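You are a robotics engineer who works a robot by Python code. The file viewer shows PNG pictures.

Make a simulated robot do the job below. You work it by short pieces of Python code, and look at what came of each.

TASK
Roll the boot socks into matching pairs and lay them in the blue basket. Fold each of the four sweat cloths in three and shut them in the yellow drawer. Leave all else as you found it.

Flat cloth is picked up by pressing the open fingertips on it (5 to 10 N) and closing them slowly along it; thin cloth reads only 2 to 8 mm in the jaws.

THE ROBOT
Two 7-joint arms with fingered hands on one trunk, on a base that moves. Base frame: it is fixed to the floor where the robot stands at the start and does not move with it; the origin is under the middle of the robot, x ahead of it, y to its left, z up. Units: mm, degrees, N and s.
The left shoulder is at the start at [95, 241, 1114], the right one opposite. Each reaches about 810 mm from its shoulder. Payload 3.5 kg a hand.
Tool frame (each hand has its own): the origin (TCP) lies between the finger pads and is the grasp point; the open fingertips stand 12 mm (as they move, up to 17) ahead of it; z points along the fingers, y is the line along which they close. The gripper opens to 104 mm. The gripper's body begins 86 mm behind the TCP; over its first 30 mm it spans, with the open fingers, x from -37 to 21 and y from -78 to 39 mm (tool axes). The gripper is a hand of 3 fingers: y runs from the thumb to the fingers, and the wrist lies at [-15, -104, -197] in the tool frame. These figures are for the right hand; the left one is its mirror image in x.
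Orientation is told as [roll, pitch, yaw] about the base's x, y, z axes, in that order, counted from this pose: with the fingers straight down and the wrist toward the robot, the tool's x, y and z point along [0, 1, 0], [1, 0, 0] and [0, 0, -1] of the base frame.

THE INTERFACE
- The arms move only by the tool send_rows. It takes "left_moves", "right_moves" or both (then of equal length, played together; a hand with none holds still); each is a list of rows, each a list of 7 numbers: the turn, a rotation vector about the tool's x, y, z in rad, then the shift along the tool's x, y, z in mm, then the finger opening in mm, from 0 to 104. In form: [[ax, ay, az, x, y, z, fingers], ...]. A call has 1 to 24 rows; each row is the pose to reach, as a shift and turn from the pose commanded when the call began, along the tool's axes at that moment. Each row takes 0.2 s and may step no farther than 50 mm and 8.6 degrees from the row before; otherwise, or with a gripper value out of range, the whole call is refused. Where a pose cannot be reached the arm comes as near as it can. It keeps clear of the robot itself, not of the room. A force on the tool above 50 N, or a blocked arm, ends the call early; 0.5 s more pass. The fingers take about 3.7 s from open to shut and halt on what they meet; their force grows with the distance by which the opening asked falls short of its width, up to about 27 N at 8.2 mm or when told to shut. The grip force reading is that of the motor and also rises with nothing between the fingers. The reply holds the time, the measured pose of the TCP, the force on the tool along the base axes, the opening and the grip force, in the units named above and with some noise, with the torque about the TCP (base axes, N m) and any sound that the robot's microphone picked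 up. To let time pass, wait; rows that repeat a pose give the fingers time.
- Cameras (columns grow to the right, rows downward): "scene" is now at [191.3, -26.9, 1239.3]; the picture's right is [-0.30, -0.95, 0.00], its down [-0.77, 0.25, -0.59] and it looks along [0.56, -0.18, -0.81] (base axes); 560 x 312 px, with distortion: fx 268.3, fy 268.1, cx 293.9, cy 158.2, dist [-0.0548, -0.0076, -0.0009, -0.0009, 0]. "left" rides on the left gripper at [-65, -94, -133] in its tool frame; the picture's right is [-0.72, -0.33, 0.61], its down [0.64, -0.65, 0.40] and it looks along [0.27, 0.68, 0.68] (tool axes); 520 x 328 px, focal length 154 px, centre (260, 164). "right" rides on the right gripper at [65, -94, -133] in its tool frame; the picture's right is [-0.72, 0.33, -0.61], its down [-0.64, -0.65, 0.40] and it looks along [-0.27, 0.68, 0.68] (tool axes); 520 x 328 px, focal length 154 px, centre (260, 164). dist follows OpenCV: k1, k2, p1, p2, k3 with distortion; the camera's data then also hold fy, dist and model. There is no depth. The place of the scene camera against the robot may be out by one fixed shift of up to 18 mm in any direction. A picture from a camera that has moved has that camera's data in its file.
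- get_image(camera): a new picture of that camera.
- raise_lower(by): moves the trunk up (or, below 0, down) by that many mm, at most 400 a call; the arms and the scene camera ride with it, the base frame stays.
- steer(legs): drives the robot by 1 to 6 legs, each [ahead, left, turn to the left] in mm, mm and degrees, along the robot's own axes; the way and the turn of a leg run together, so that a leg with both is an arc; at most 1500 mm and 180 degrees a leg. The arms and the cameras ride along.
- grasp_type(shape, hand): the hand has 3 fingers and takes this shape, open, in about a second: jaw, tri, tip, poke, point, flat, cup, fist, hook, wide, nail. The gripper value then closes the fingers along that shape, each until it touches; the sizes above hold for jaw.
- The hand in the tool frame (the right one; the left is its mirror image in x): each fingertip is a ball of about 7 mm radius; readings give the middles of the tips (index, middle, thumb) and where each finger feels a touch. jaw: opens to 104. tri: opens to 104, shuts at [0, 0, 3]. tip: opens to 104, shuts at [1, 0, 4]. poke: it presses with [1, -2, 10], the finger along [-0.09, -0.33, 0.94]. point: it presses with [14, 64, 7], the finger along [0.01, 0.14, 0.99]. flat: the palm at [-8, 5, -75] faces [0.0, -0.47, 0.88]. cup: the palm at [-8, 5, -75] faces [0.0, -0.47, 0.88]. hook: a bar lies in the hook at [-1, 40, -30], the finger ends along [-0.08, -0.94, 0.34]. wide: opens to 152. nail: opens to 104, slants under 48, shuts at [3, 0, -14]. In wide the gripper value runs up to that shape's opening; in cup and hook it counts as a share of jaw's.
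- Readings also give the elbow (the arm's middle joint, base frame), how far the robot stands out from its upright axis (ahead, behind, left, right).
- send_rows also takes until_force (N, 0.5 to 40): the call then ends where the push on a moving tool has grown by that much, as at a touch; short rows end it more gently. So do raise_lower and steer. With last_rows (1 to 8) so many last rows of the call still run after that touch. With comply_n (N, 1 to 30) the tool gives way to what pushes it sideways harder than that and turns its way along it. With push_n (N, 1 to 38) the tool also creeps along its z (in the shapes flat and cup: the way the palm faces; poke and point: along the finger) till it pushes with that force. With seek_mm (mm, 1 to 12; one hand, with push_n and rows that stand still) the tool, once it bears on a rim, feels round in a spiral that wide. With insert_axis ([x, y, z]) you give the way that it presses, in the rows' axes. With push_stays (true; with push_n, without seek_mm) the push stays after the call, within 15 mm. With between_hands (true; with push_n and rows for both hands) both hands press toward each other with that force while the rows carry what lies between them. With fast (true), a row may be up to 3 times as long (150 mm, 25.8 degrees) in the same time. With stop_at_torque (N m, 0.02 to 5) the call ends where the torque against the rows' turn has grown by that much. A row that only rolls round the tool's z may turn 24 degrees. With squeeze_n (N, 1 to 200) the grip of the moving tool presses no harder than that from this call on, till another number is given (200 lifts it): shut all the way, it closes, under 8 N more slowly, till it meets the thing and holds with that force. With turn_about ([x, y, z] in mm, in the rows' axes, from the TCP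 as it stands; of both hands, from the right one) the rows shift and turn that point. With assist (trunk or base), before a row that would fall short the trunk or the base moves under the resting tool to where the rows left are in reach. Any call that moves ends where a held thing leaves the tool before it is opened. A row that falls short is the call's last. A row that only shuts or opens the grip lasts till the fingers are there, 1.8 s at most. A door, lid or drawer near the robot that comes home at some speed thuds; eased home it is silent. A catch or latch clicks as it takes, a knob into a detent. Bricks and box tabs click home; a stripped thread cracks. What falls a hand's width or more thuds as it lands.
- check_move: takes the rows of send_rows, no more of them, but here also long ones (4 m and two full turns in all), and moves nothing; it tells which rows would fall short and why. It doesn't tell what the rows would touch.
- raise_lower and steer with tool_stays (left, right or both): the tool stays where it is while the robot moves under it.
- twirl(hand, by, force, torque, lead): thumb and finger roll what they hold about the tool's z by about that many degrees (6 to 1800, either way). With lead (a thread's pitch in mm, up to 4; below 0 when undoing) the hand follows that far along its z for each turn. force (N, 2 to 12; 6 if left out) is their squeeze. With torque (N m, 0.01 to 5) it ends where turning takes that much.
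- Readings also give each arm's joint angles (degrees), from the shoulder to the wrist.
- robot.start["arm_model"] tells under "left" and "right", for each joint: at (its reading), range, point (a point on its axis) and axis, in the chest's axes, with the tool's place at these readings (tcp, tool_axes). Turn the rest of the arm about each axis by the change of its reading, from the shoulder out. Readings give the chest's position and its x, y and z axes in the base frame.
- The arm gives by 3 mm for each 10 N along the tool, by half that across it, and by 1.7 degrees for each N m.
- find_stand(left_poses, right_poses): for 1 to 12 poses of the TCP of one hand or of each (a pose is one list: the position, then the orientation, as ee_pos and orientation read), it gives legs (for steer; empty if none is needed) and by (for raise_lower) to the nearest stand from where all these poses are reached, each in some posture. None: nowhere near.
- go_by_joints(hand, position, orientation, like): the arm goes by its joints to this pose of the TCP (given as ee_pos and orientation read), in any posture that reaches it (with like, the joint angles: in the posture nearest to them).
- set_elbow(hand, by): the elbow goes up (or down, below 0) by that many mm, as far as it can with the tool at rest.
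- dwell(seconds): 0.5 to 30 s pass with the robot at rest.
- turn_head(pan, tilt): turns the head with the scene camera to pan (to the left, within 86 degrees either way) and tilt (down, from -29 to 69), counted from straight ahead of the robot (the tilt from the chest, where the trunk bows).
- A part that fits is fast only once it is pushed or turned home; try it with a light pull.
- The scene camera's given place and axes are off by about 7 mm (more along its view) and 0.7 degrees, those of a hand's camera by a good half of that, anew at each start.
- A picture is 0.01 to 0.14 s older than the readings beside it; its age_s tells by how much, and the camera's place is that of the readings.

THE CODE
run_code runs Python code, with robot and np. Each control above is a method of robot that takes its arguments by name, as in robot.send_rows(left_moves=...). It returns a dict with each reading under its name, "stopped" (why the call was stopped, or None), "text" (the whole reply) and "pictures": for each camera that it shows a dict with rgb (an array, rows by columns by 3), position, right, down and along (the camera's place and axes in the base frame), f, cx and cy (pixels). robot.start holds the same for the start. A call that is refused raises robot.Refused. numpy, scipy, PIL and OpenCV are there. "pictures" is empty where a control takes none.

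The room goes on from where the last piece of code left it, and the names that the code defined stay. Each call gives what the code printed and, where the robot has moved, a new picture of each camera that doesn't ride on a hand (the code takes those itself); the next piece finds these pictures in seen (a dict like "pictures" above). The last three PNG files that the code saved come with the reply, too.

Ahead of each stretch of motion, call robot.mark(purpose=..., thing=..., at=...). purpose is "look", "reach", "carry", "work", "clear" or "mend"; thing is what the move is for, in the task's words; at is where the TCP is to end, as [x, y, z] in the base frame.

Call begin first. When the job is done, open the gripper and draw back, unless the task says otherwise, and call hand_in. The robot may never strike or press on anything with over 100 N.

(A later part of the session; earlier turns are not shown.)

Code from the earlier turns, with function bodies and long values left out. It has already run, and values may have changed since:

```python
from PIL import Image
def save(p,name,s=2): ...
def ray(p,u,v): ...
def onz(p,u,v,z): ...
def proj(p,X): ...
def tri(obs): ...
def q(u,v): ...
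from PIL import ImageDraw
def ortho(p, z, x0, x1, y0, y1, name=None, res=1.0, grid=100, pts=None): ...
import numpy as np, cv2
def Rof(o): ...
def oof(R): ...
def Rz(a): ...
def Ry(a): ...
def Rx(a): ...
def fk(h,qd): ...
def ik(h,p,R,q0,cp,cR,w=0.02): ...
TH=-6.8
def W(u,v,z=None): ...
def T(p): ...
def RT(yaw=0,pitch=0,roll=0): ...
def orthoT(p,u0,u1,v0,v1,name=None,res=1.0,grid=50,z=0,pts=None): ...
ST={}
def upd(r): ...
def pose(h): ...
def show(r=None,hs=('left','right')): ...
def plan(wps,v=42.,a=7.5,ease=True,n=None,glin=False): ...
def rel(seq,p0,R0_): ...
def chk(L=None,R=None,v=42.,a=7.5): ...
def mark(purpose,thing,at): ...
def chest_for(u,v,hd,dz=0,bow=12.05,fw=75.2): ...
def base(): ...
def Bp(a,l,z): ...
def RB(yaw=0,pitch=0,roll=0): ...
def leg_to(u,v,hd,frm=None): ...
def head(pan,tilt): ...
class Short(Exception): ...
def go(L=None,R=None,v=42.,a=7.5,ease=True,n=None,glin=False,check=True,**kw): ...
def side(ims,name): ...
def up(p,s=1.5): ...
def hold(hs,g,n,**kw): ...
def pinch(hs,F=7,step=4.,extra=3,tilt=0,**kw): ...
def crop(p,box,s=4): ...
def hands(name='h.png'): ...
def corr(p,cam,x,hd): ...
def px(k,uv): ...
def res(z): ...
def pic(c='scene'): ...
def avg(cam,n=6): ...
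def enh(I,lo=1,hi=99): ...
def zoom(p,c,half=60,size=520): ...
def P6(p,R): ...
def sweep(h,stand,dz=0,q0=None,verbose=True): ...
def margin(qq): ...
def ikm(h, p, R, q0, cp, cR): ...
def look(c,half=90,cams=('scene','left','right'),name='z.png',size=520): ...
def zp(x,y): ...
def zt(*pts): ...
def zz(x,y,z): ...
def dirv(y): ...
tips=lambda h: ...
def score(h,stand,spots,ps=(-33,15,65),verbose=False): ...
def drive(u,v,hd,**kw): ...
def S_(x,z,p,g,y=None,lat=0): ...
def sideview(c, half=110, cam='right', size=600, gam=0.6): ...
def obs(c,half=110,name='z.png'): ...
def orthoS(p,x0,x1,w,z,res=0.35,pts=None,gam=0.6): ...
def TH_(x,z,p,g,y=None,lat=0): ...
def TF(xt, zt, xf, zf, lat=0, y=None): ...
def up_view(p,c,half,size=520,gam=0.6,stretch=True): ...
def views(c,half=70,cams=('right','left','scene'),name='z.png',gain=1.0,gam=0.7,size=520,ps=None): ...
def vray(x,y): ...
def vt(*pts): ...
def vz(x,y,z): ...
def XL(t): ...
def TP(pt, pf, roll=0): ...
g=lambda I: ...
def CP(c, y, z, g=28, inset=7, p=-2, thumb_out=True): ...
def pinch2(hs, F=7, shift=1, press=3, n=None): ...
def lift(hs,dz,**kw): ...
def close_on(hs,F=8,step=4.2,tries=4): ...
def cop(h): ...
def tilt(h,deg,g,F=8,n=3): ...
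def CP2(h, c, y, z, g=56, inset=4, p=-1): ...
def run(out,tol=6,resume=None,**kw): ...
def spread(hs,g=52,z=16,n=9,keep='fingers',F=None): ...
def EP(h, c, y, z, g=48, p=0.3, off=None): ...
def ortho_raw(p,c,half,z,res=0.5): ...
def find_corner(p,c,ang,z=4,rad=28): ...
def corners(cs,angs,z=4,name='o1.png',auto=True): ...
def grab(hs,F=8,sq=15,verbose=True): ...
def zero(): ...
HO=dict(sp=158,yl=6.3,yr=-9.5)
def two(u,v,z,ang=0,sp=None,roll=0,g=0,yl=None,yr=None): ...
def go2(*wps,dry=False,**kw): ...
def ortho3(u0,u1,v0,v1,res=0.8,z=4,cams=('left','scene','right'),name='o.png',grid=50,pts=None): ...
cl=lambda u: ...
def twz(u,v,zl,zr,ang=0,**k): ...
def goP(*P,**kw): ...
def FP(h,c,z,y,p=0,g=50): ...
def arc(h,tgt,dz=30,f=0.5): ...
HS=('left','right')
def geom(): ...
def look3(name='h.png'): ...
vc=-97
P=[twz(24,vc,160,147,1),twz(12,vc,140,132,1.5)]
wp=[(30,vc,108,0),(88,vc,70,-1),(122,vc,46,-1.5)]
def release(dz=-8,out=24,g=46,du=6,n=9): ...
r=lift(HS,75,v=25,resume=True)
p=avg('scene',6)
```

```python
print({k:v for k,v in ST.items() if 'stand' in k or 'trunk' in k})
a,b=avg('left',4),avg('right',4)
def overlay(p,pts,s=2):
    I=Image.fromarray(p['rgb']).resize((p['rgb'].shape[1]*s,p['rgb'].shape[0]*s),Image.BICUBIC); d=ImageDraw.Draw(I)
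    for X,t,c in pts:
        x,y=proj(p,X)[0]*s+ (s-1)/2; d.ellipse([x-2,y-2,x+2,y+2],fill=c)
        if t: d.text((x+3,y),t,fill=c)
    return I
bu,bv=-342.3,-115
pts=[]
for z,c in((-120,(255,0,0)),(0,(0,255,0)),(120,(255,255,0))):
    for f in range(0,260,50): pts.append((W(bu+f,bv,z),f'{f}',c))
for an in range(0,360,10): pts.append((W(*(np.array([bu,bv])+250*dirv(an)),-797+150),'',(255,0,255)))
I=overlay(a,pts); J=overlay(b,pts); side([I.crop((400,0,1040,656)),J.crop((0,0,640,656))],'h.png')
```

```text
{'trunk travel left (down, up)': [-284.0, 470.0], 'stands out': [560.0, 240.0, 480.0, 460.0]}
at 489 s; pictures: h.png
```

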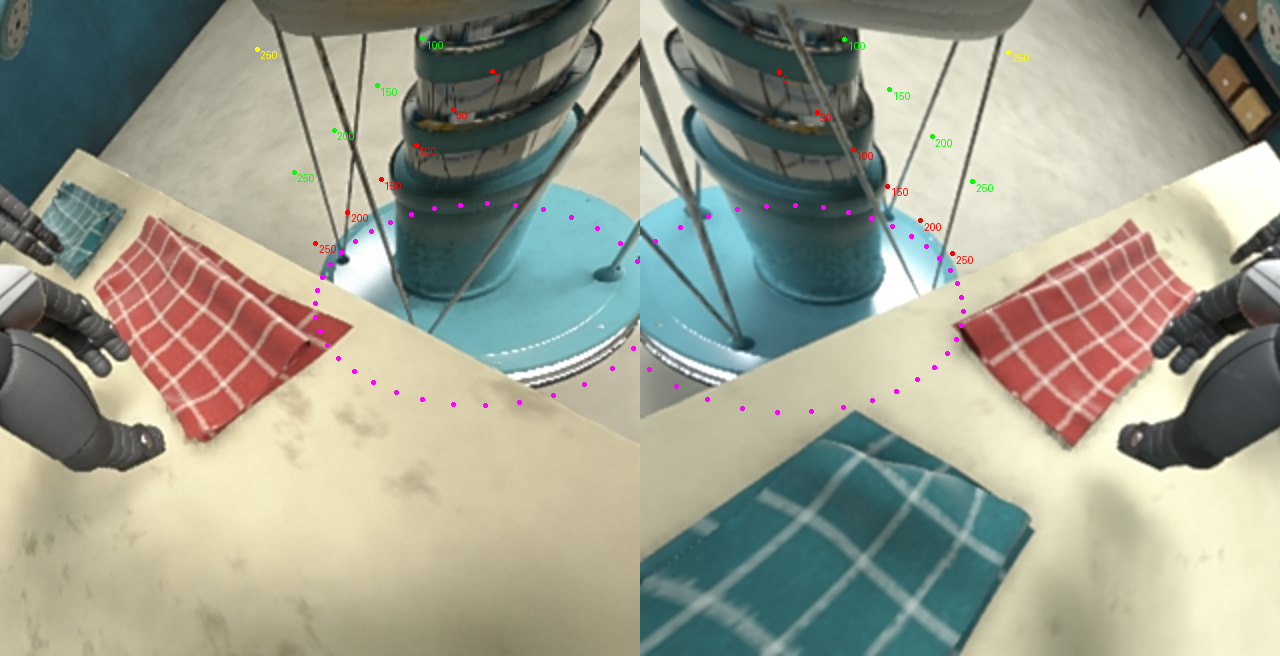

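```python
A_,B_=np.array([405,-272.]),np.array([510,-487.])
for yR in (125,110):
  pl,pr=EP('left',A_,-78,12,off=0),EP('right',B_,yR,12,off=0)
  for dz,bow,fw in((0,12.05,75.2),(-60,16,98)):
    best=[]
    for u in(-240,):
      for v in range(-560,-300,20):
        for hd in range(0,45,5):
            cp,cRm=chest_for(u,v,hd,dz,bow,fw); ds=[]
            for h,P in(('left',pl),('right',pr)):
                sh=cp+cRm@np.array(robot.start['arm_model'][h]['joints'][1]['point']) if 'joints' in robot.start['arm_model'][h] else None
                wr=P[0]+P[1]@np.array([15 if h=='left' else -15,-104,-197])
                if sh is None: sh=cp+cRm@np.array([20,241 if h=='left' else -241,0])
                ds.append(np.linalg.norm(wr-sh))
            best.append((round(max(ds)),u,v,hd,np.round(ds)))
    print(yR,dz,sorted(best,key=lambda x:x[0])[:2])
p=avg('right',6); q=avg('scene',6)
views(W(500,-380,20),170,ps=[p,q],name='z.png',size=700,gam=0.9)
```

```text
125 0 [(649, -240, -460, 20, array([648., 649.])), (649, -240, -440, 20, array([649., 646.]))]
125 -60 [(620, -240, -460, 20, array([620., 620.])), (621, -240, -440, 20, array([621., 616.]))]
110 0 [(642, -240, -360, 15, array([634., 642.])), (642, -240, -340, 15, array([638., 642.]))]
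110 -60 [(613, -240, -360, 15, array([606., 613.])), (613, -240, -340, 15, array([610., 613.]))]
at 489 s; pictures: z.png
```

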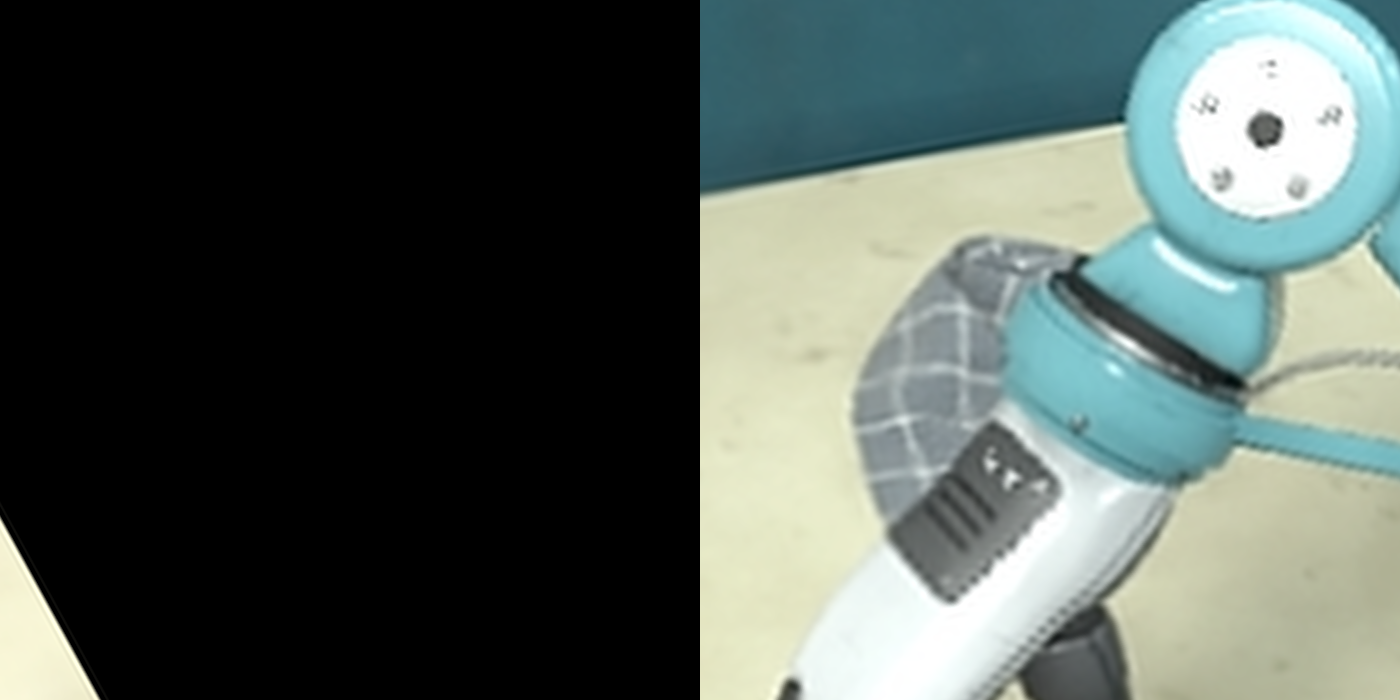

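```python
hl=EP('left',A_,-78,50,g=42,off=0)
mark('reach','grey sweat cloth',hl[0])
drive(-243,-300,-6)
hl2=EP('left',A_,-78,120,g=42,off=0); wr=(W(200,-540,160),RT(95,0.3),46)
r=go(L=[hl2],R=[wr],v=38)
r=upd(robot.raise_lower(by=-70)); show(r)
ps=[avg(c,6) for c in('left','scene','right')]
views(W(490,-380,15),170,ps=ps[1:],name='z.png',size=760,gam=0.9)
side([orthoT(ps[0],340,480,-345,-205,None,res=0.28,grid=20,z=4),orthoT(ps[1],370,650,-520,-240,None,res=0.56,grid=20,z=6)],'o.png')
```

```text
left T [ 412.1 -305.9   52.3] rpy [ -0.2   0.2 -78. ] g 41.4 gf 0.0 F [-0.4, 0.3, -0.3] q [75, 4, -31, 48, 59, -81, -50]
right T [ 199.6 -540.6   91.3] rpy [ 0.1  0.1 94.8] g 45.3 gf 0.1 F [0.2, 0.3, 0.0] q [60, 41, -35, 101, 94, -96, -54]
base [-247.5 -296.4] -6.4 chest [-173. -307.  322.] bow 11.9 t 494.3
at 494 s; pictures: scene, z.png, o.png
```

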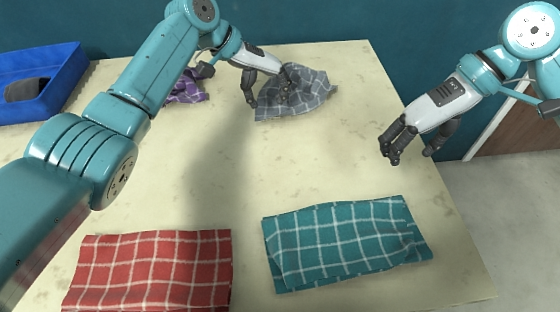

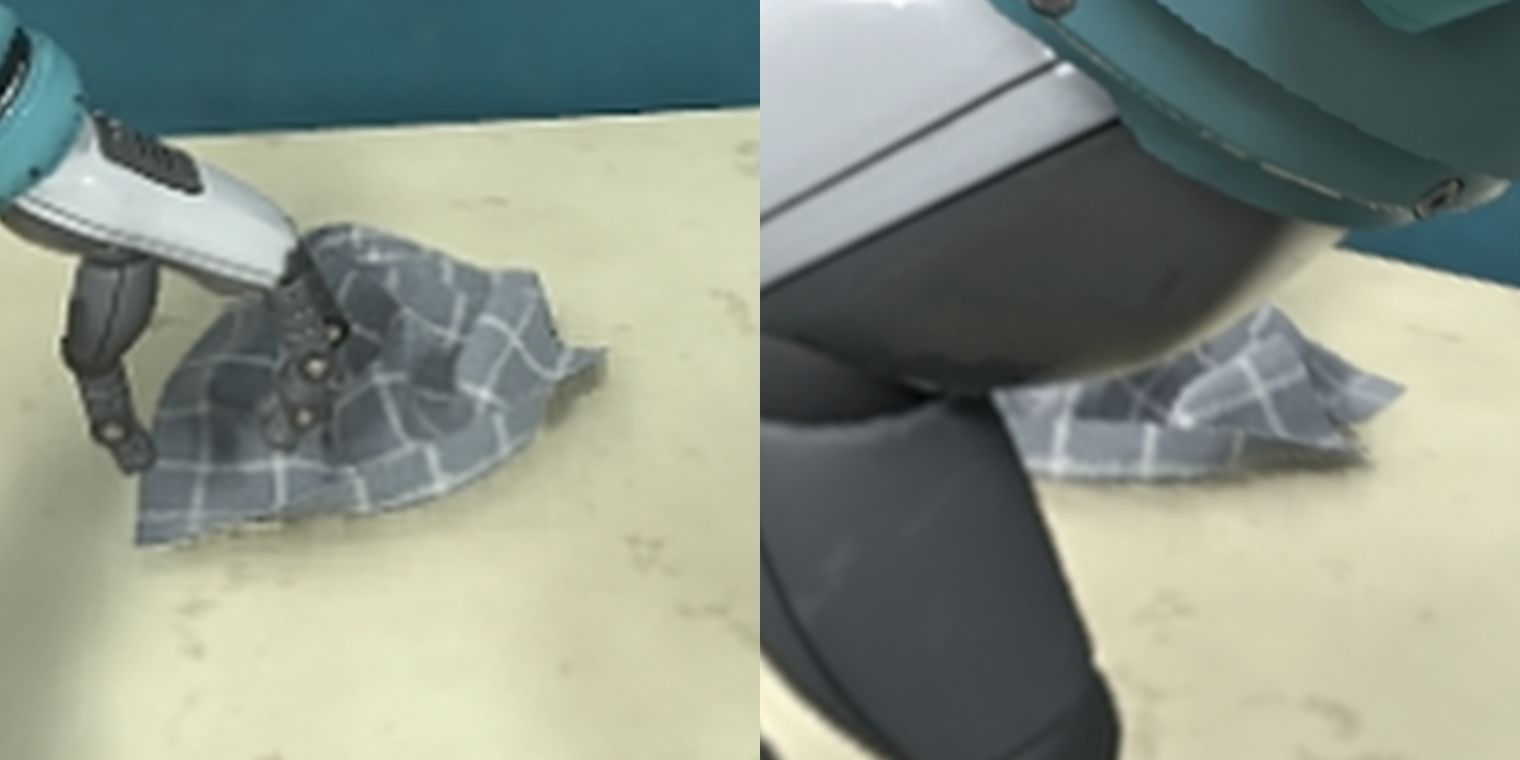

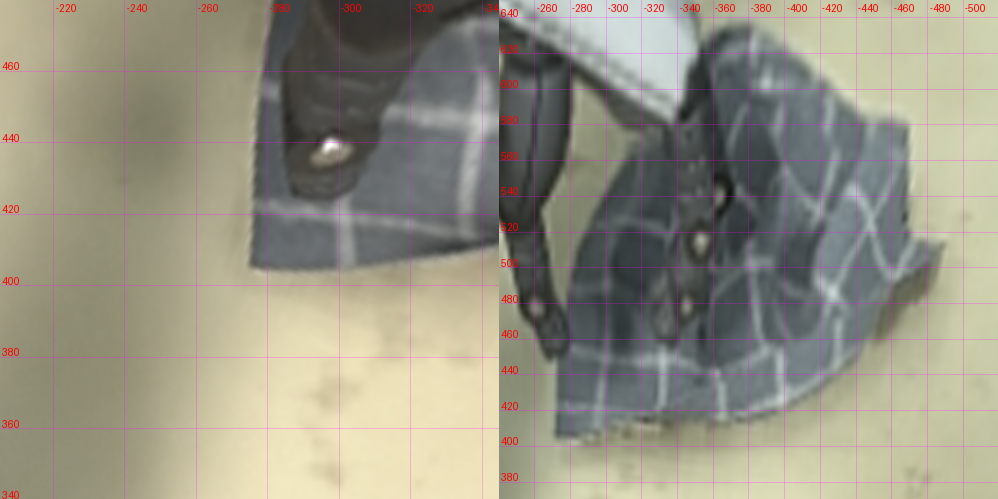

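```python
A_=np.array([404.7,-275.2])
pl=EP('left',A_,-77,18,g=42,off=1)
r=go(L=[(pl[0]+[0,0,8],pl[1],42),pl],v=[14,6],ease=False); zero()
mark('work','grey sweat cloth',pl[0])
r=grab(('left',)); show(r,('left',))
P_,R_=pose('left')
r=go(L=[(P_+Rz(TH)@np.array([-8,8,18]),R_,0)],v=8,resume=True); show(r,('left',))
hands('h.png')
```

```text
{'left': ((np.float64(13.1), np.float64(-7.9), array([-1.5, -0.5, -8.2])), np.float64(15.2), None)}
  | left_mean force: [-0.01, -0.69, 7.78]
  | right_mean force: [-0.01, 0.03, 0.18]
  | left joints allow a turn about the tool's z of: [10.0, -130.0]
left T [ 411.8 -309.7   13.9] rpy [  0.4  -0.1 -76.8] g 9.0 gf 15.3 F [0.6, -0.5, 9.7] q [72, 4, -31, 47, 58, -76, -52]
base [-247.5 -296.4] -6.4 chest [-172. -307.  322.] bow 11.9 t 502.0
  | left joints allow a turn about the tool's z of: [20.0, -140.0]
left T [ 402.6 -300.2   26.7] rpy [  0.2   0.5 -76.8] g 8.7 gf 14.9 F [-0.2, -0.1, -0.4] q [70, 6, -31, 54, 57, -80, -48]
base [-247.5 -296.4] -6.4 chest [-172. -307.  322.] bow 12.0 t 503.2
at 503 s; pictures: scene, h.png
```

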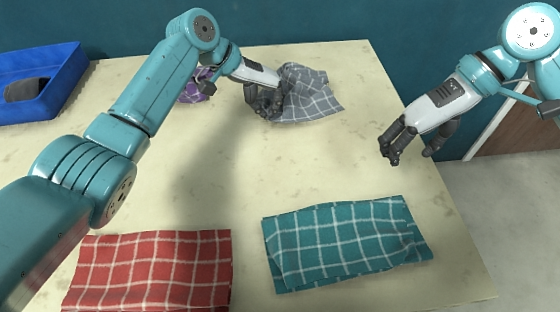

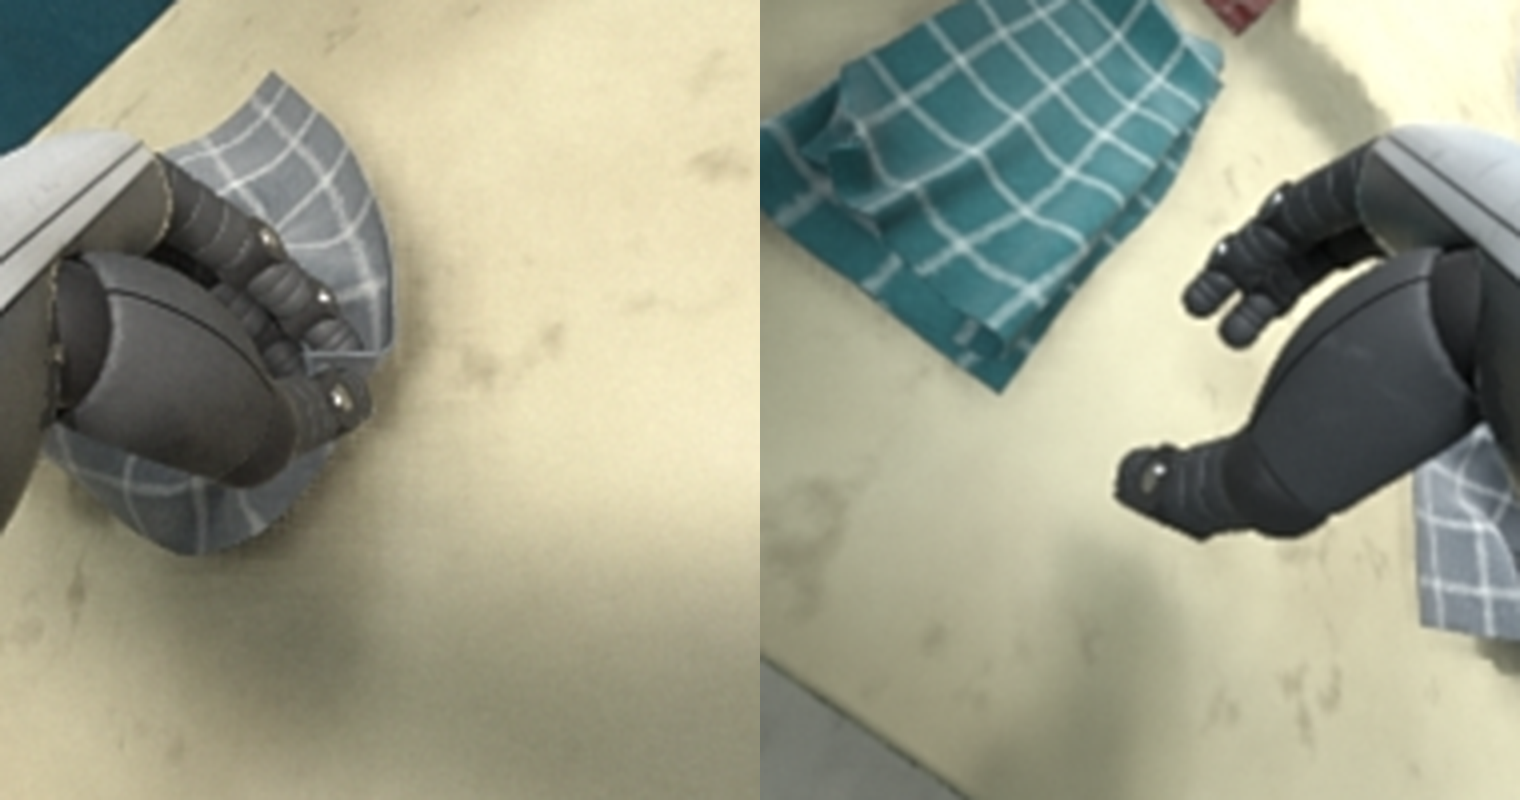

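```python
tg=(W(265,-245,26),RT(-82,0.3),0)
mark('carry','grey sweat cloth',tg[0])
r=go(L=[tg],v=22,resume=True); show(r)
ps=[avg(c,6) for c in('left','scene','right')]
side([orthoT(p,200,560,-540,-160,None,res=0.72,grid=50,z=5) for p in ps],'o.png')
```

```text
| left joints allow a turn about the tool's z of: [150.0, -120.0]
left T [ 265.5 -243.9   25.7] rpy [  0.1   0.3 -82. ] g 8.4 gf 15.3 F [0.3, -0.2, -0.8] q [47, 23, -28, 102, 62, -91, -34]
right T [ 200.1 -540.6   89.8] rpy [ 0.2  0.  94.8] g 45.3 gf 0.1 F [-0.3, 0.1, 0.5] q [60, 41, -35, 100, 94, -96, -54]
base [-247.5 -296.4] -6.4 chest [-172. -307.  322.] bow 12.0 t 505.3
at 505 s; pictures: scene, o.png
```

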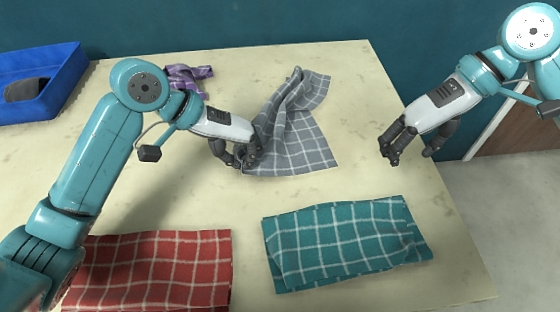

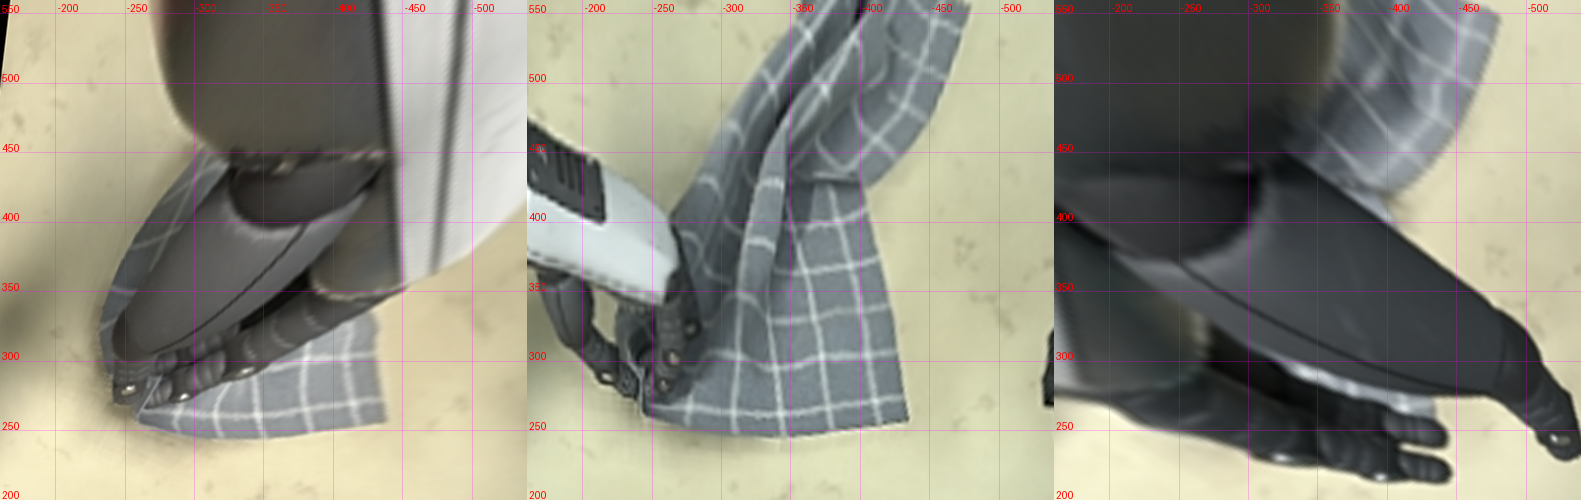

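```python
B_=np.array([256,-436.5]); yr=87
hr=EP('right',B_,yr,45,g=46,off=0)
mark('reach','grey sweat cloth',hr[0])
r=go(R=[hr],v=32)
cs=corners({'right':B_},{'right':-130},auto=False)
```

```text
{'right': array([ 256. , -436.5])}
at 507 s; pictures: scene, o1.png
```

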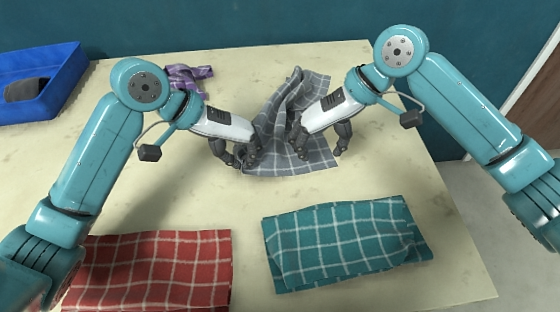

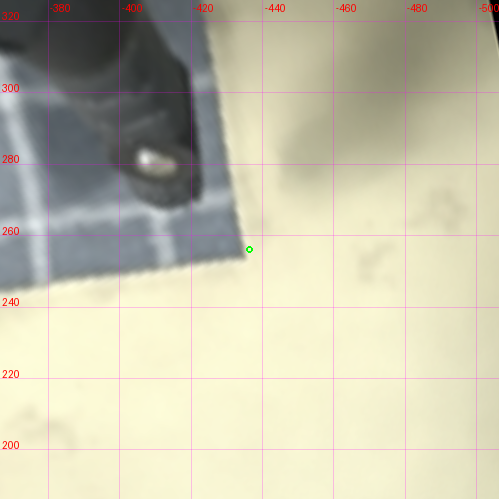

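```python
B_=np.array([253.6,-435.3]); yr=87
pr=EP('right',B_,yr,18,g=46,off=0)
r=go(R=[(pr[0]+[0,0,8],pr[1],46),pr],v=[14,6],ease=False); zero()
mark('work','grey sweat cloth',pr[0])
r=grab(('right',)); show(r)
m,ang,sp,a1,a2,ten=geom(); print(m,ang,sp,a1,a2,ten)
HO.update(sp=sp-8,yl=a1,yr=a2)
r=go2((m[0]+8,m[1],50,ang),v=10,resume=True,tol=9); show(r); print(geom())
hands('h.png')
```

```text
{'right': ((np.float64(8.4), np.float64(7.5), array([ 0.2, -0.6, -7.9])), np.float64(15.6), None)}
  | left_mean force: [-0.44, -0.58, 0.03]
  | right_mean force: [-0.13, 1.72, 7.59]
  | right joints allow a turn about the tool's z of: [120.0, -130.0]
left T [ 265.4 -244.    26. ] rpy [  0.    0.3 -82. ] g 6.3 gf 14.6 F [-0.3, 0.4, 0.3] q [47, 23, -28, 102, 62, -91, -34]
right T [ 255.6 -398.1   13.9] rpy [-0.4 -0.1 87. ] g 9.6 gf 15.4 F [-0.6, 1.6, 8.8] q [61, 20, -48, 88, 75, -82, -45]
base [-247.5 -296.4] -6.4 chest [-172. -307.  322.] bow 11.9 t 514.2
[ 260.5 -321.1   19.9] -3.6077113124900393 154.44099196780627 11.60771131249004 0.6077113124900535 0.6
  | left joints allow a turn about the tool's z of: [150.0, -90.0]
  | right joints allow a turn about the tool's z of: [110.0, -120.0]
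left T [ 273.4 -248.5   49.6] rpy [  0.    0.4 -82. ] g 6.0 gf 15.4 F [-0.5, 0.4, -0.4] q [51, 22, -28, 101, 63, -94, -32]
right T [ 263.4 -395.2   44.7] rpy [ 0.3  0.8 87. ] g 4.8 gf 15.7 F [-0.1, 0.2, -0.1] q [65, 19, -47, 87, 76, -86, -43]
base [-247.5 -296.4] -6.4 chest [-172. -307.  322.] bow 12.0 t 515.7
(array([ 268.4, -321.8,   47.2]), np.float64(-3.898637670001179), np.float64(147.05624774214803), np.float64(11.898637670001179), np.float64(0.8986376700011931), 0.0)
at 516 s; pictures: scene, h.png
```

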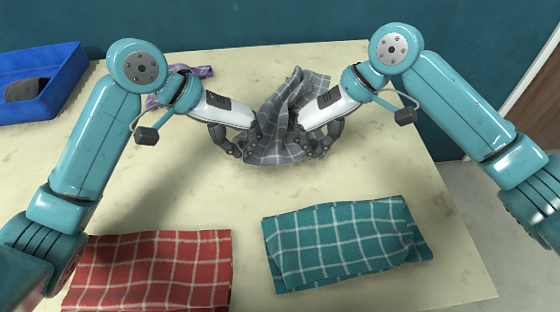

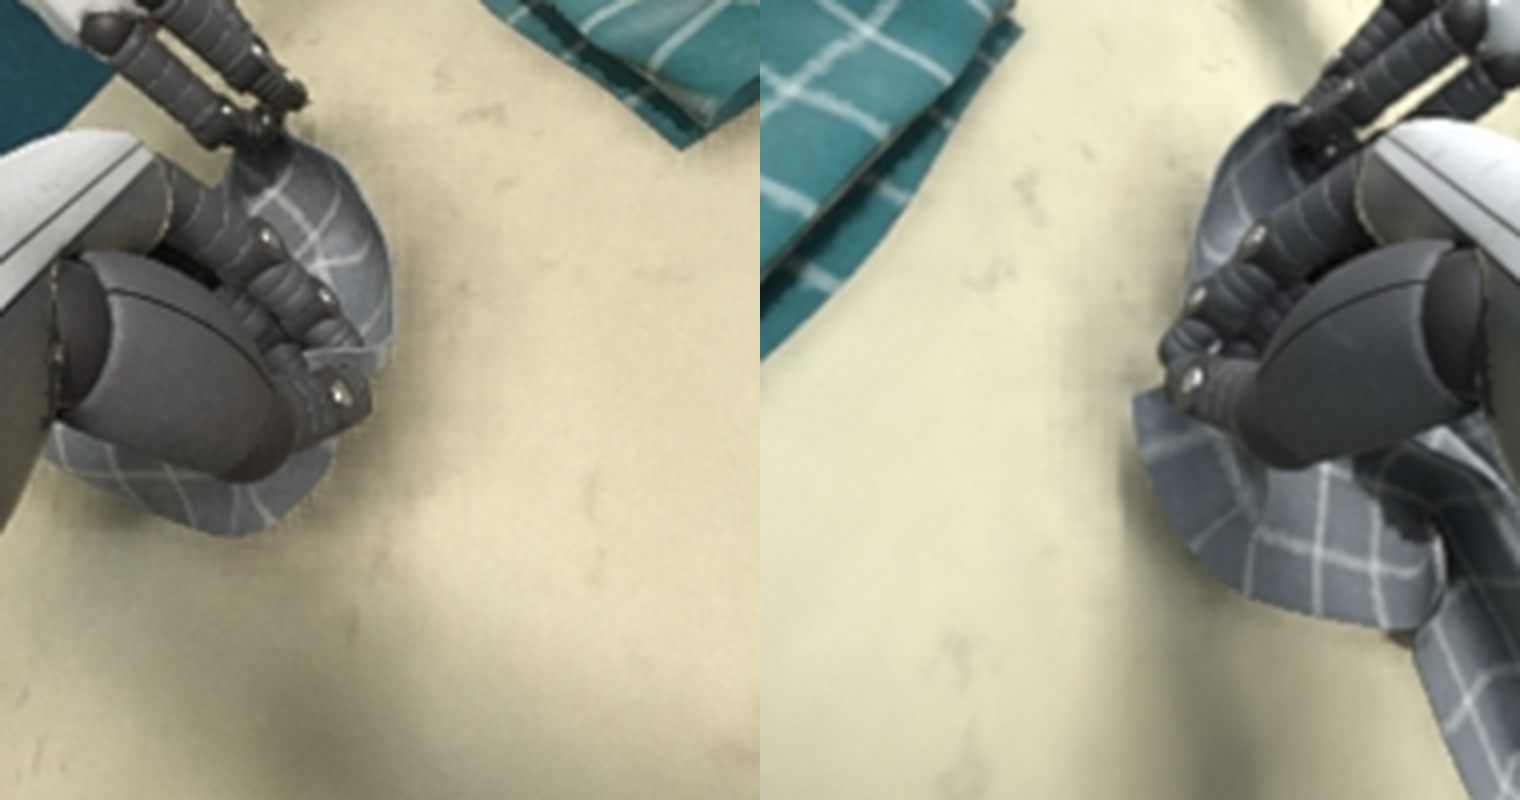

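```python
HO.update(sp=156,yl=10,yr=-4)
wp=[(290,-335,200,-5),(239,-351,375,-6.4)]
mark('carry','grey sweat cloth',two(148,195,445,0)[1][0])
r=go2(*wp,v=32,resume=True); print(geom())
r=upd(robot.raise_lower(by=70))
ps=look3()
```

```text
(array([ 238.2, -351. ,  374.9]), np.float64(-6.330491559763573), np.float64(158.0317056795882), np.float64(9.830491559763558), np.float64(-4.169508440236427), 0.5)
at 523 s; pictures: scene, h.png, s.png
```

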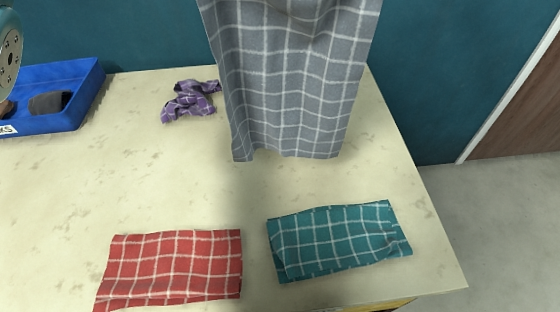

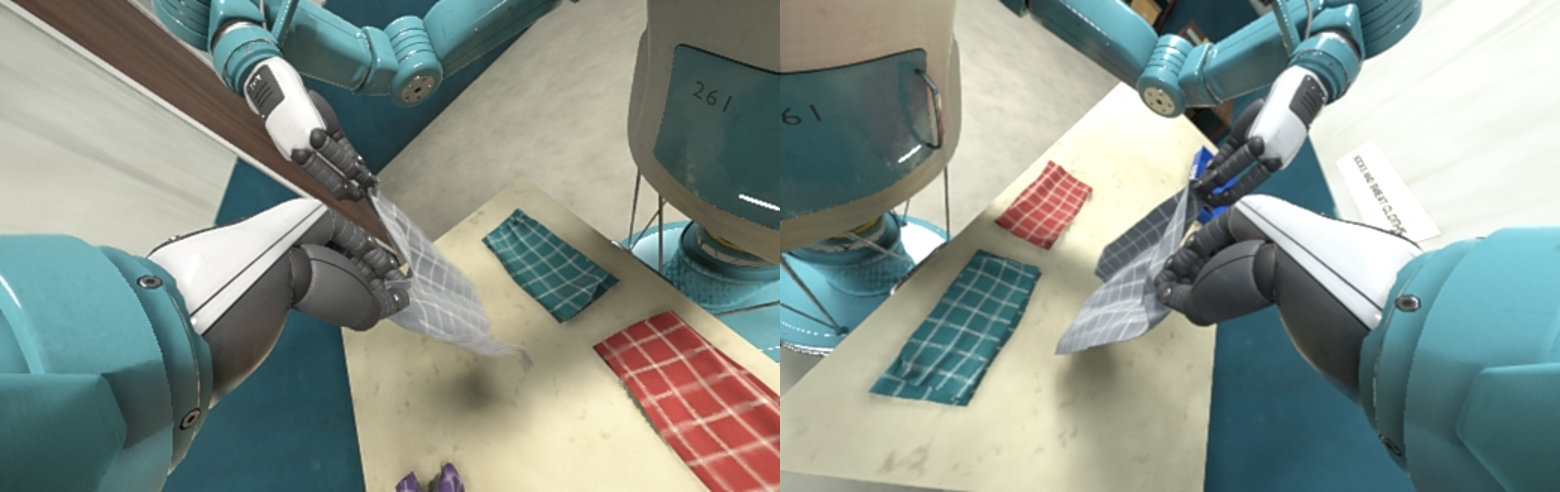

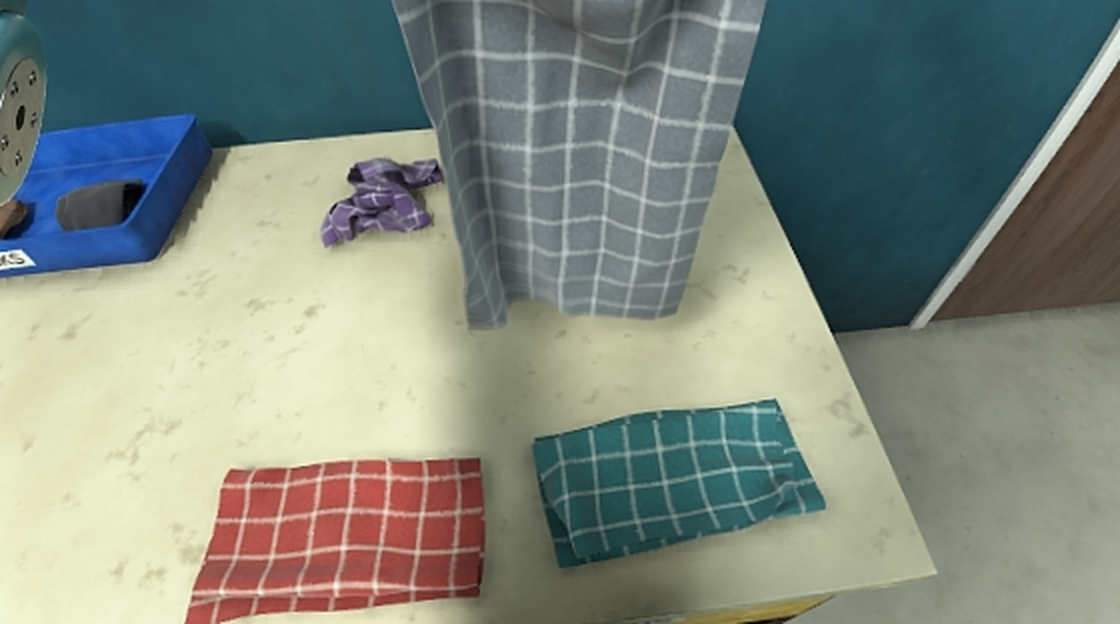

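```python
r=drive(-338,200,0); show(r); m,ang,sp,a1,a2,ten=geom(); vc=200
wp=[(215,vc,420,0),(160,vc,355,0),(15,vc,282,0)]
mark('work','grey sweat cloth',two(*wp[-1])[1][0])
r=go2(*wp,v=22,resume=True); print(geom())
ps=ortho3(-20,320,10,390,res=0.7,z=4); save(ps[1],'s.png',2)
```

```text
left T [146.4 276.4 444.9] rpy [  0.    0.1 -79.9] g 6.0 gf 15.0 F [-0.8, 0.0, -0.4] q [99, 16, -34, 78, 90, -110, -16]
right T [147.  118.3 444.8] rpy [ 0.   0.3 86.2] g 4.8 gf 15.0 F [-0.5, 0.6, 0.6] q [100, 14, -34, 74, 92, -111, -21]
base [-338.4  187.4] 0.2 chest [-290.  193.  393.] bow 8.1 t 526.2
(array([ 15.1, 199.4, 282.3]), np.float64(-0.03100594935152401), np.float64(154.69815771365865), np.float64(10.131005949351518), np.float64(-3.8689940506484817), 0.4)
at 531 s; pictures: scene, o.png, s.png
```

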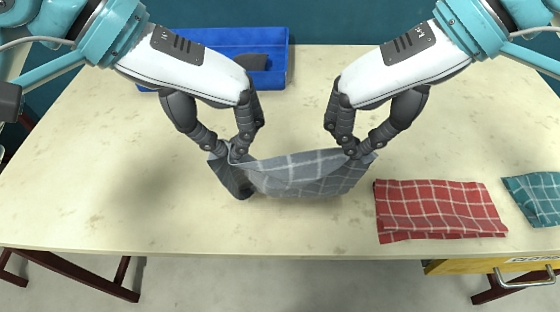

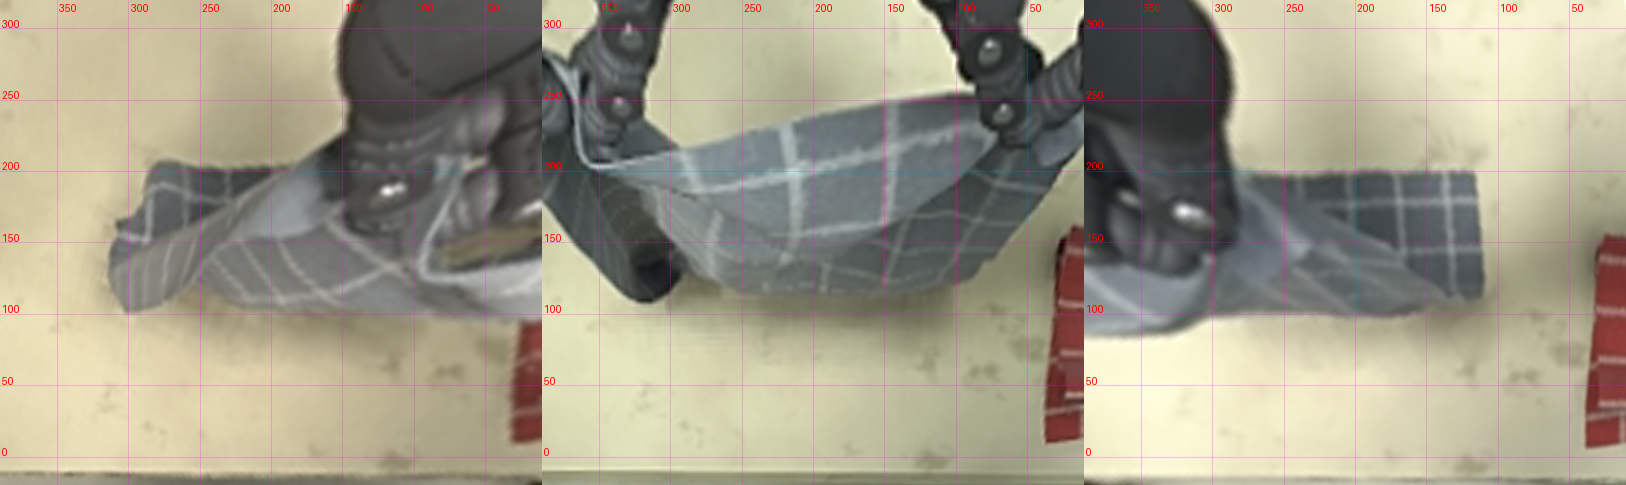

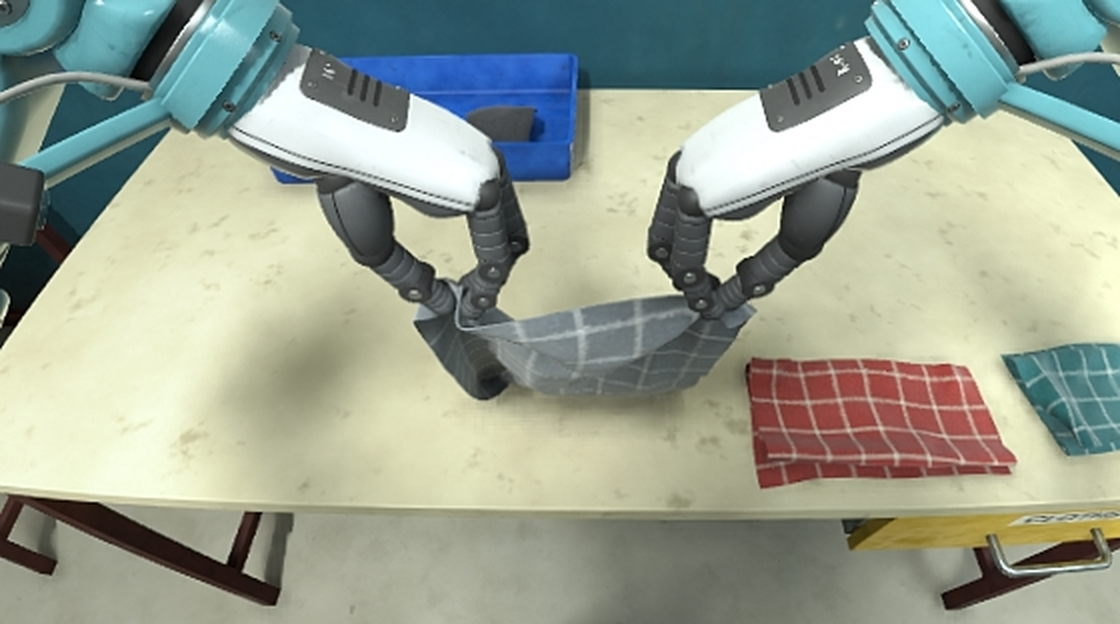

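```python
ps=[avg(c,8) for c in('left','scene','right')]
views(W(130,280,40),110,ps=ps,name='z.png',gam=0.7)
side([Image.fromarray(p['rgb']).crop((170,120,400,328)).resize((780,705),Image.BICUBIC) for p in (ps[0],)]+[Image.fromarray(ps[2]['rgb']).crop((120,120,350,328)).resize((780,705),Image.BICUBIC)],'h.png')
```

```text
at 531 s; pictures: z.png, h.png
```

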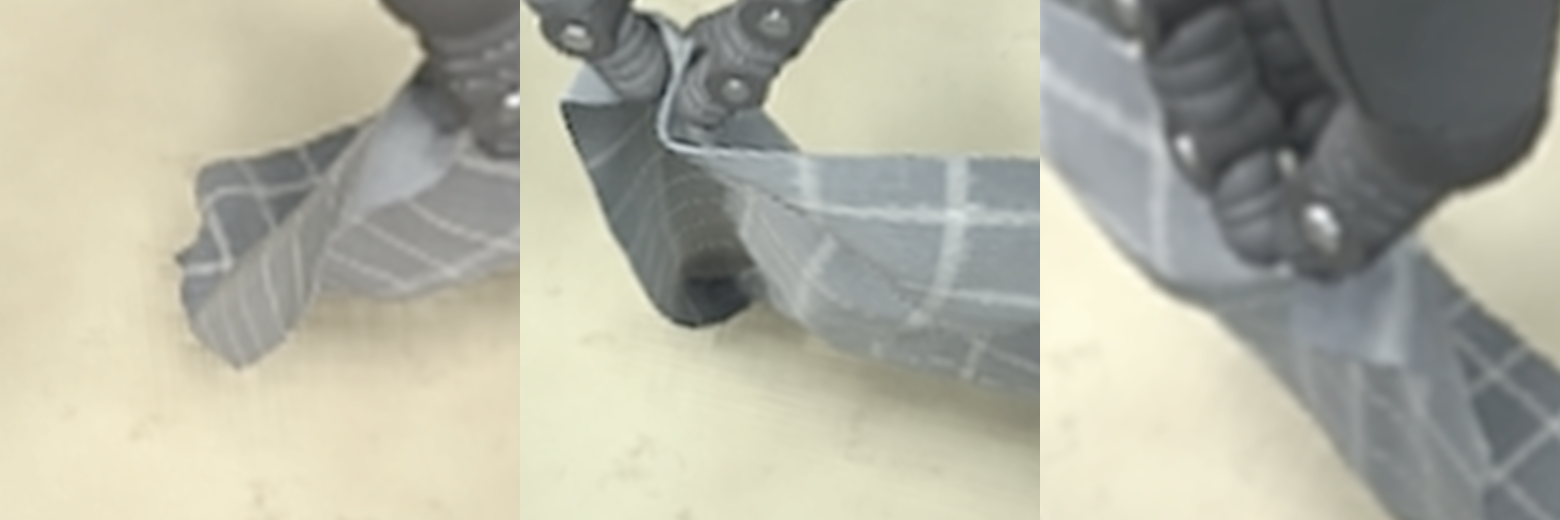

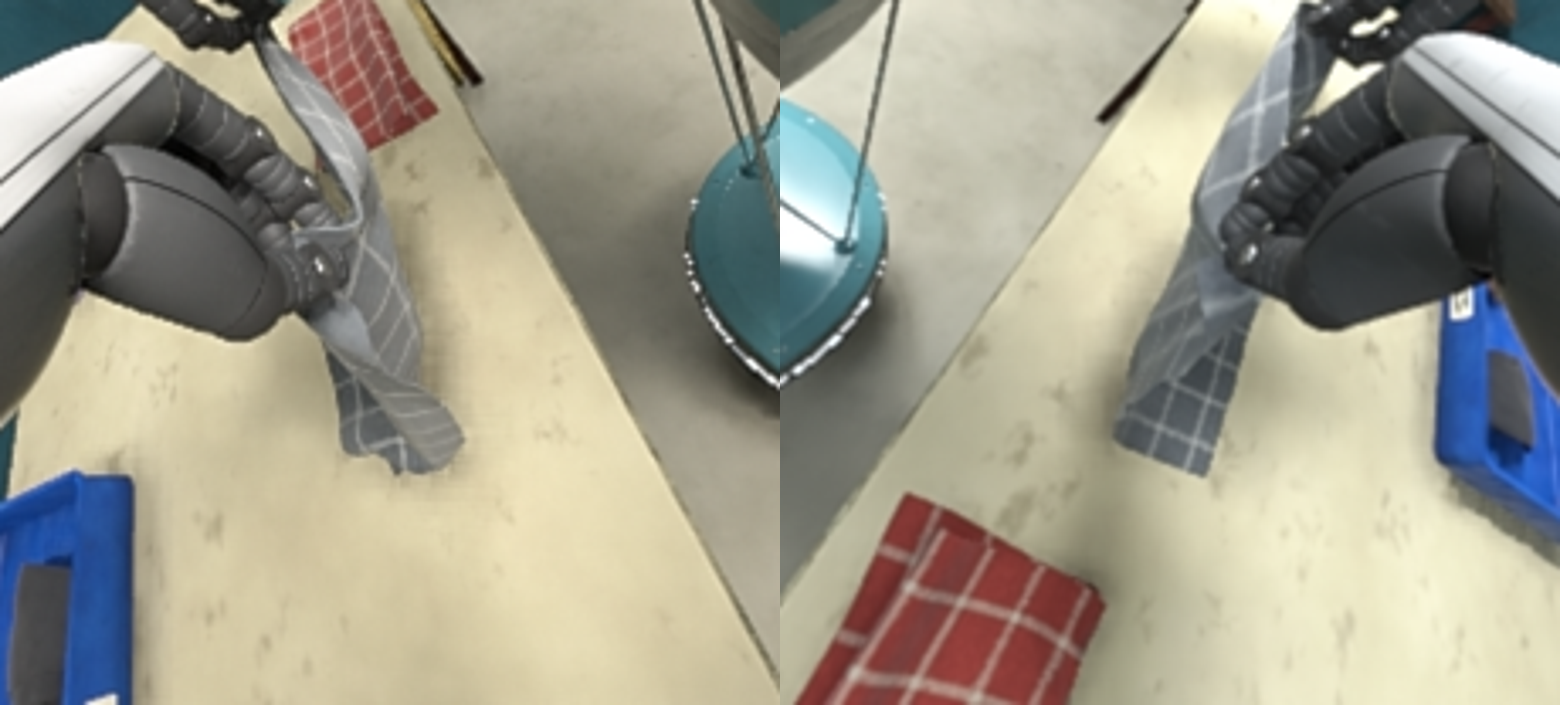

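```python
HO.update(sp=161,yl=14,yr=-6)
wp=[(120,215,385,0),(190,295,425,0)]
mark('mend','grey sweat cloth',two(*wp[-1])[1][0])
r=go2(*wp,v=24,resume=True); print(geom(),ST['left_gripper_width'],ST['right_gripper_width'])
ps=[pic(c) for c in('left','scene','right')]; save(ps[1],'s.png',2)
side([Image.fromarray(p['rgb']).crop((170,120,400,328)).resize((780,705),Image.BICUBIC) for p in (ps[0],)]+[Image.fromarray(ps[2]['rgb']).crop((120,120,350,328)).resize((780,705),Image.BICUBIC)],'h.png')
```

```text
(array([190.5, 294.8, 424.8]), np.float64(-0.3294264304442862), np.float64(161.14592765565013), np.float64(14.329426430444286), np.float64(-5.770573569555694), 0.4) 6.0 4.8
at 535 s; pictures: scene, s.png, h.png
```

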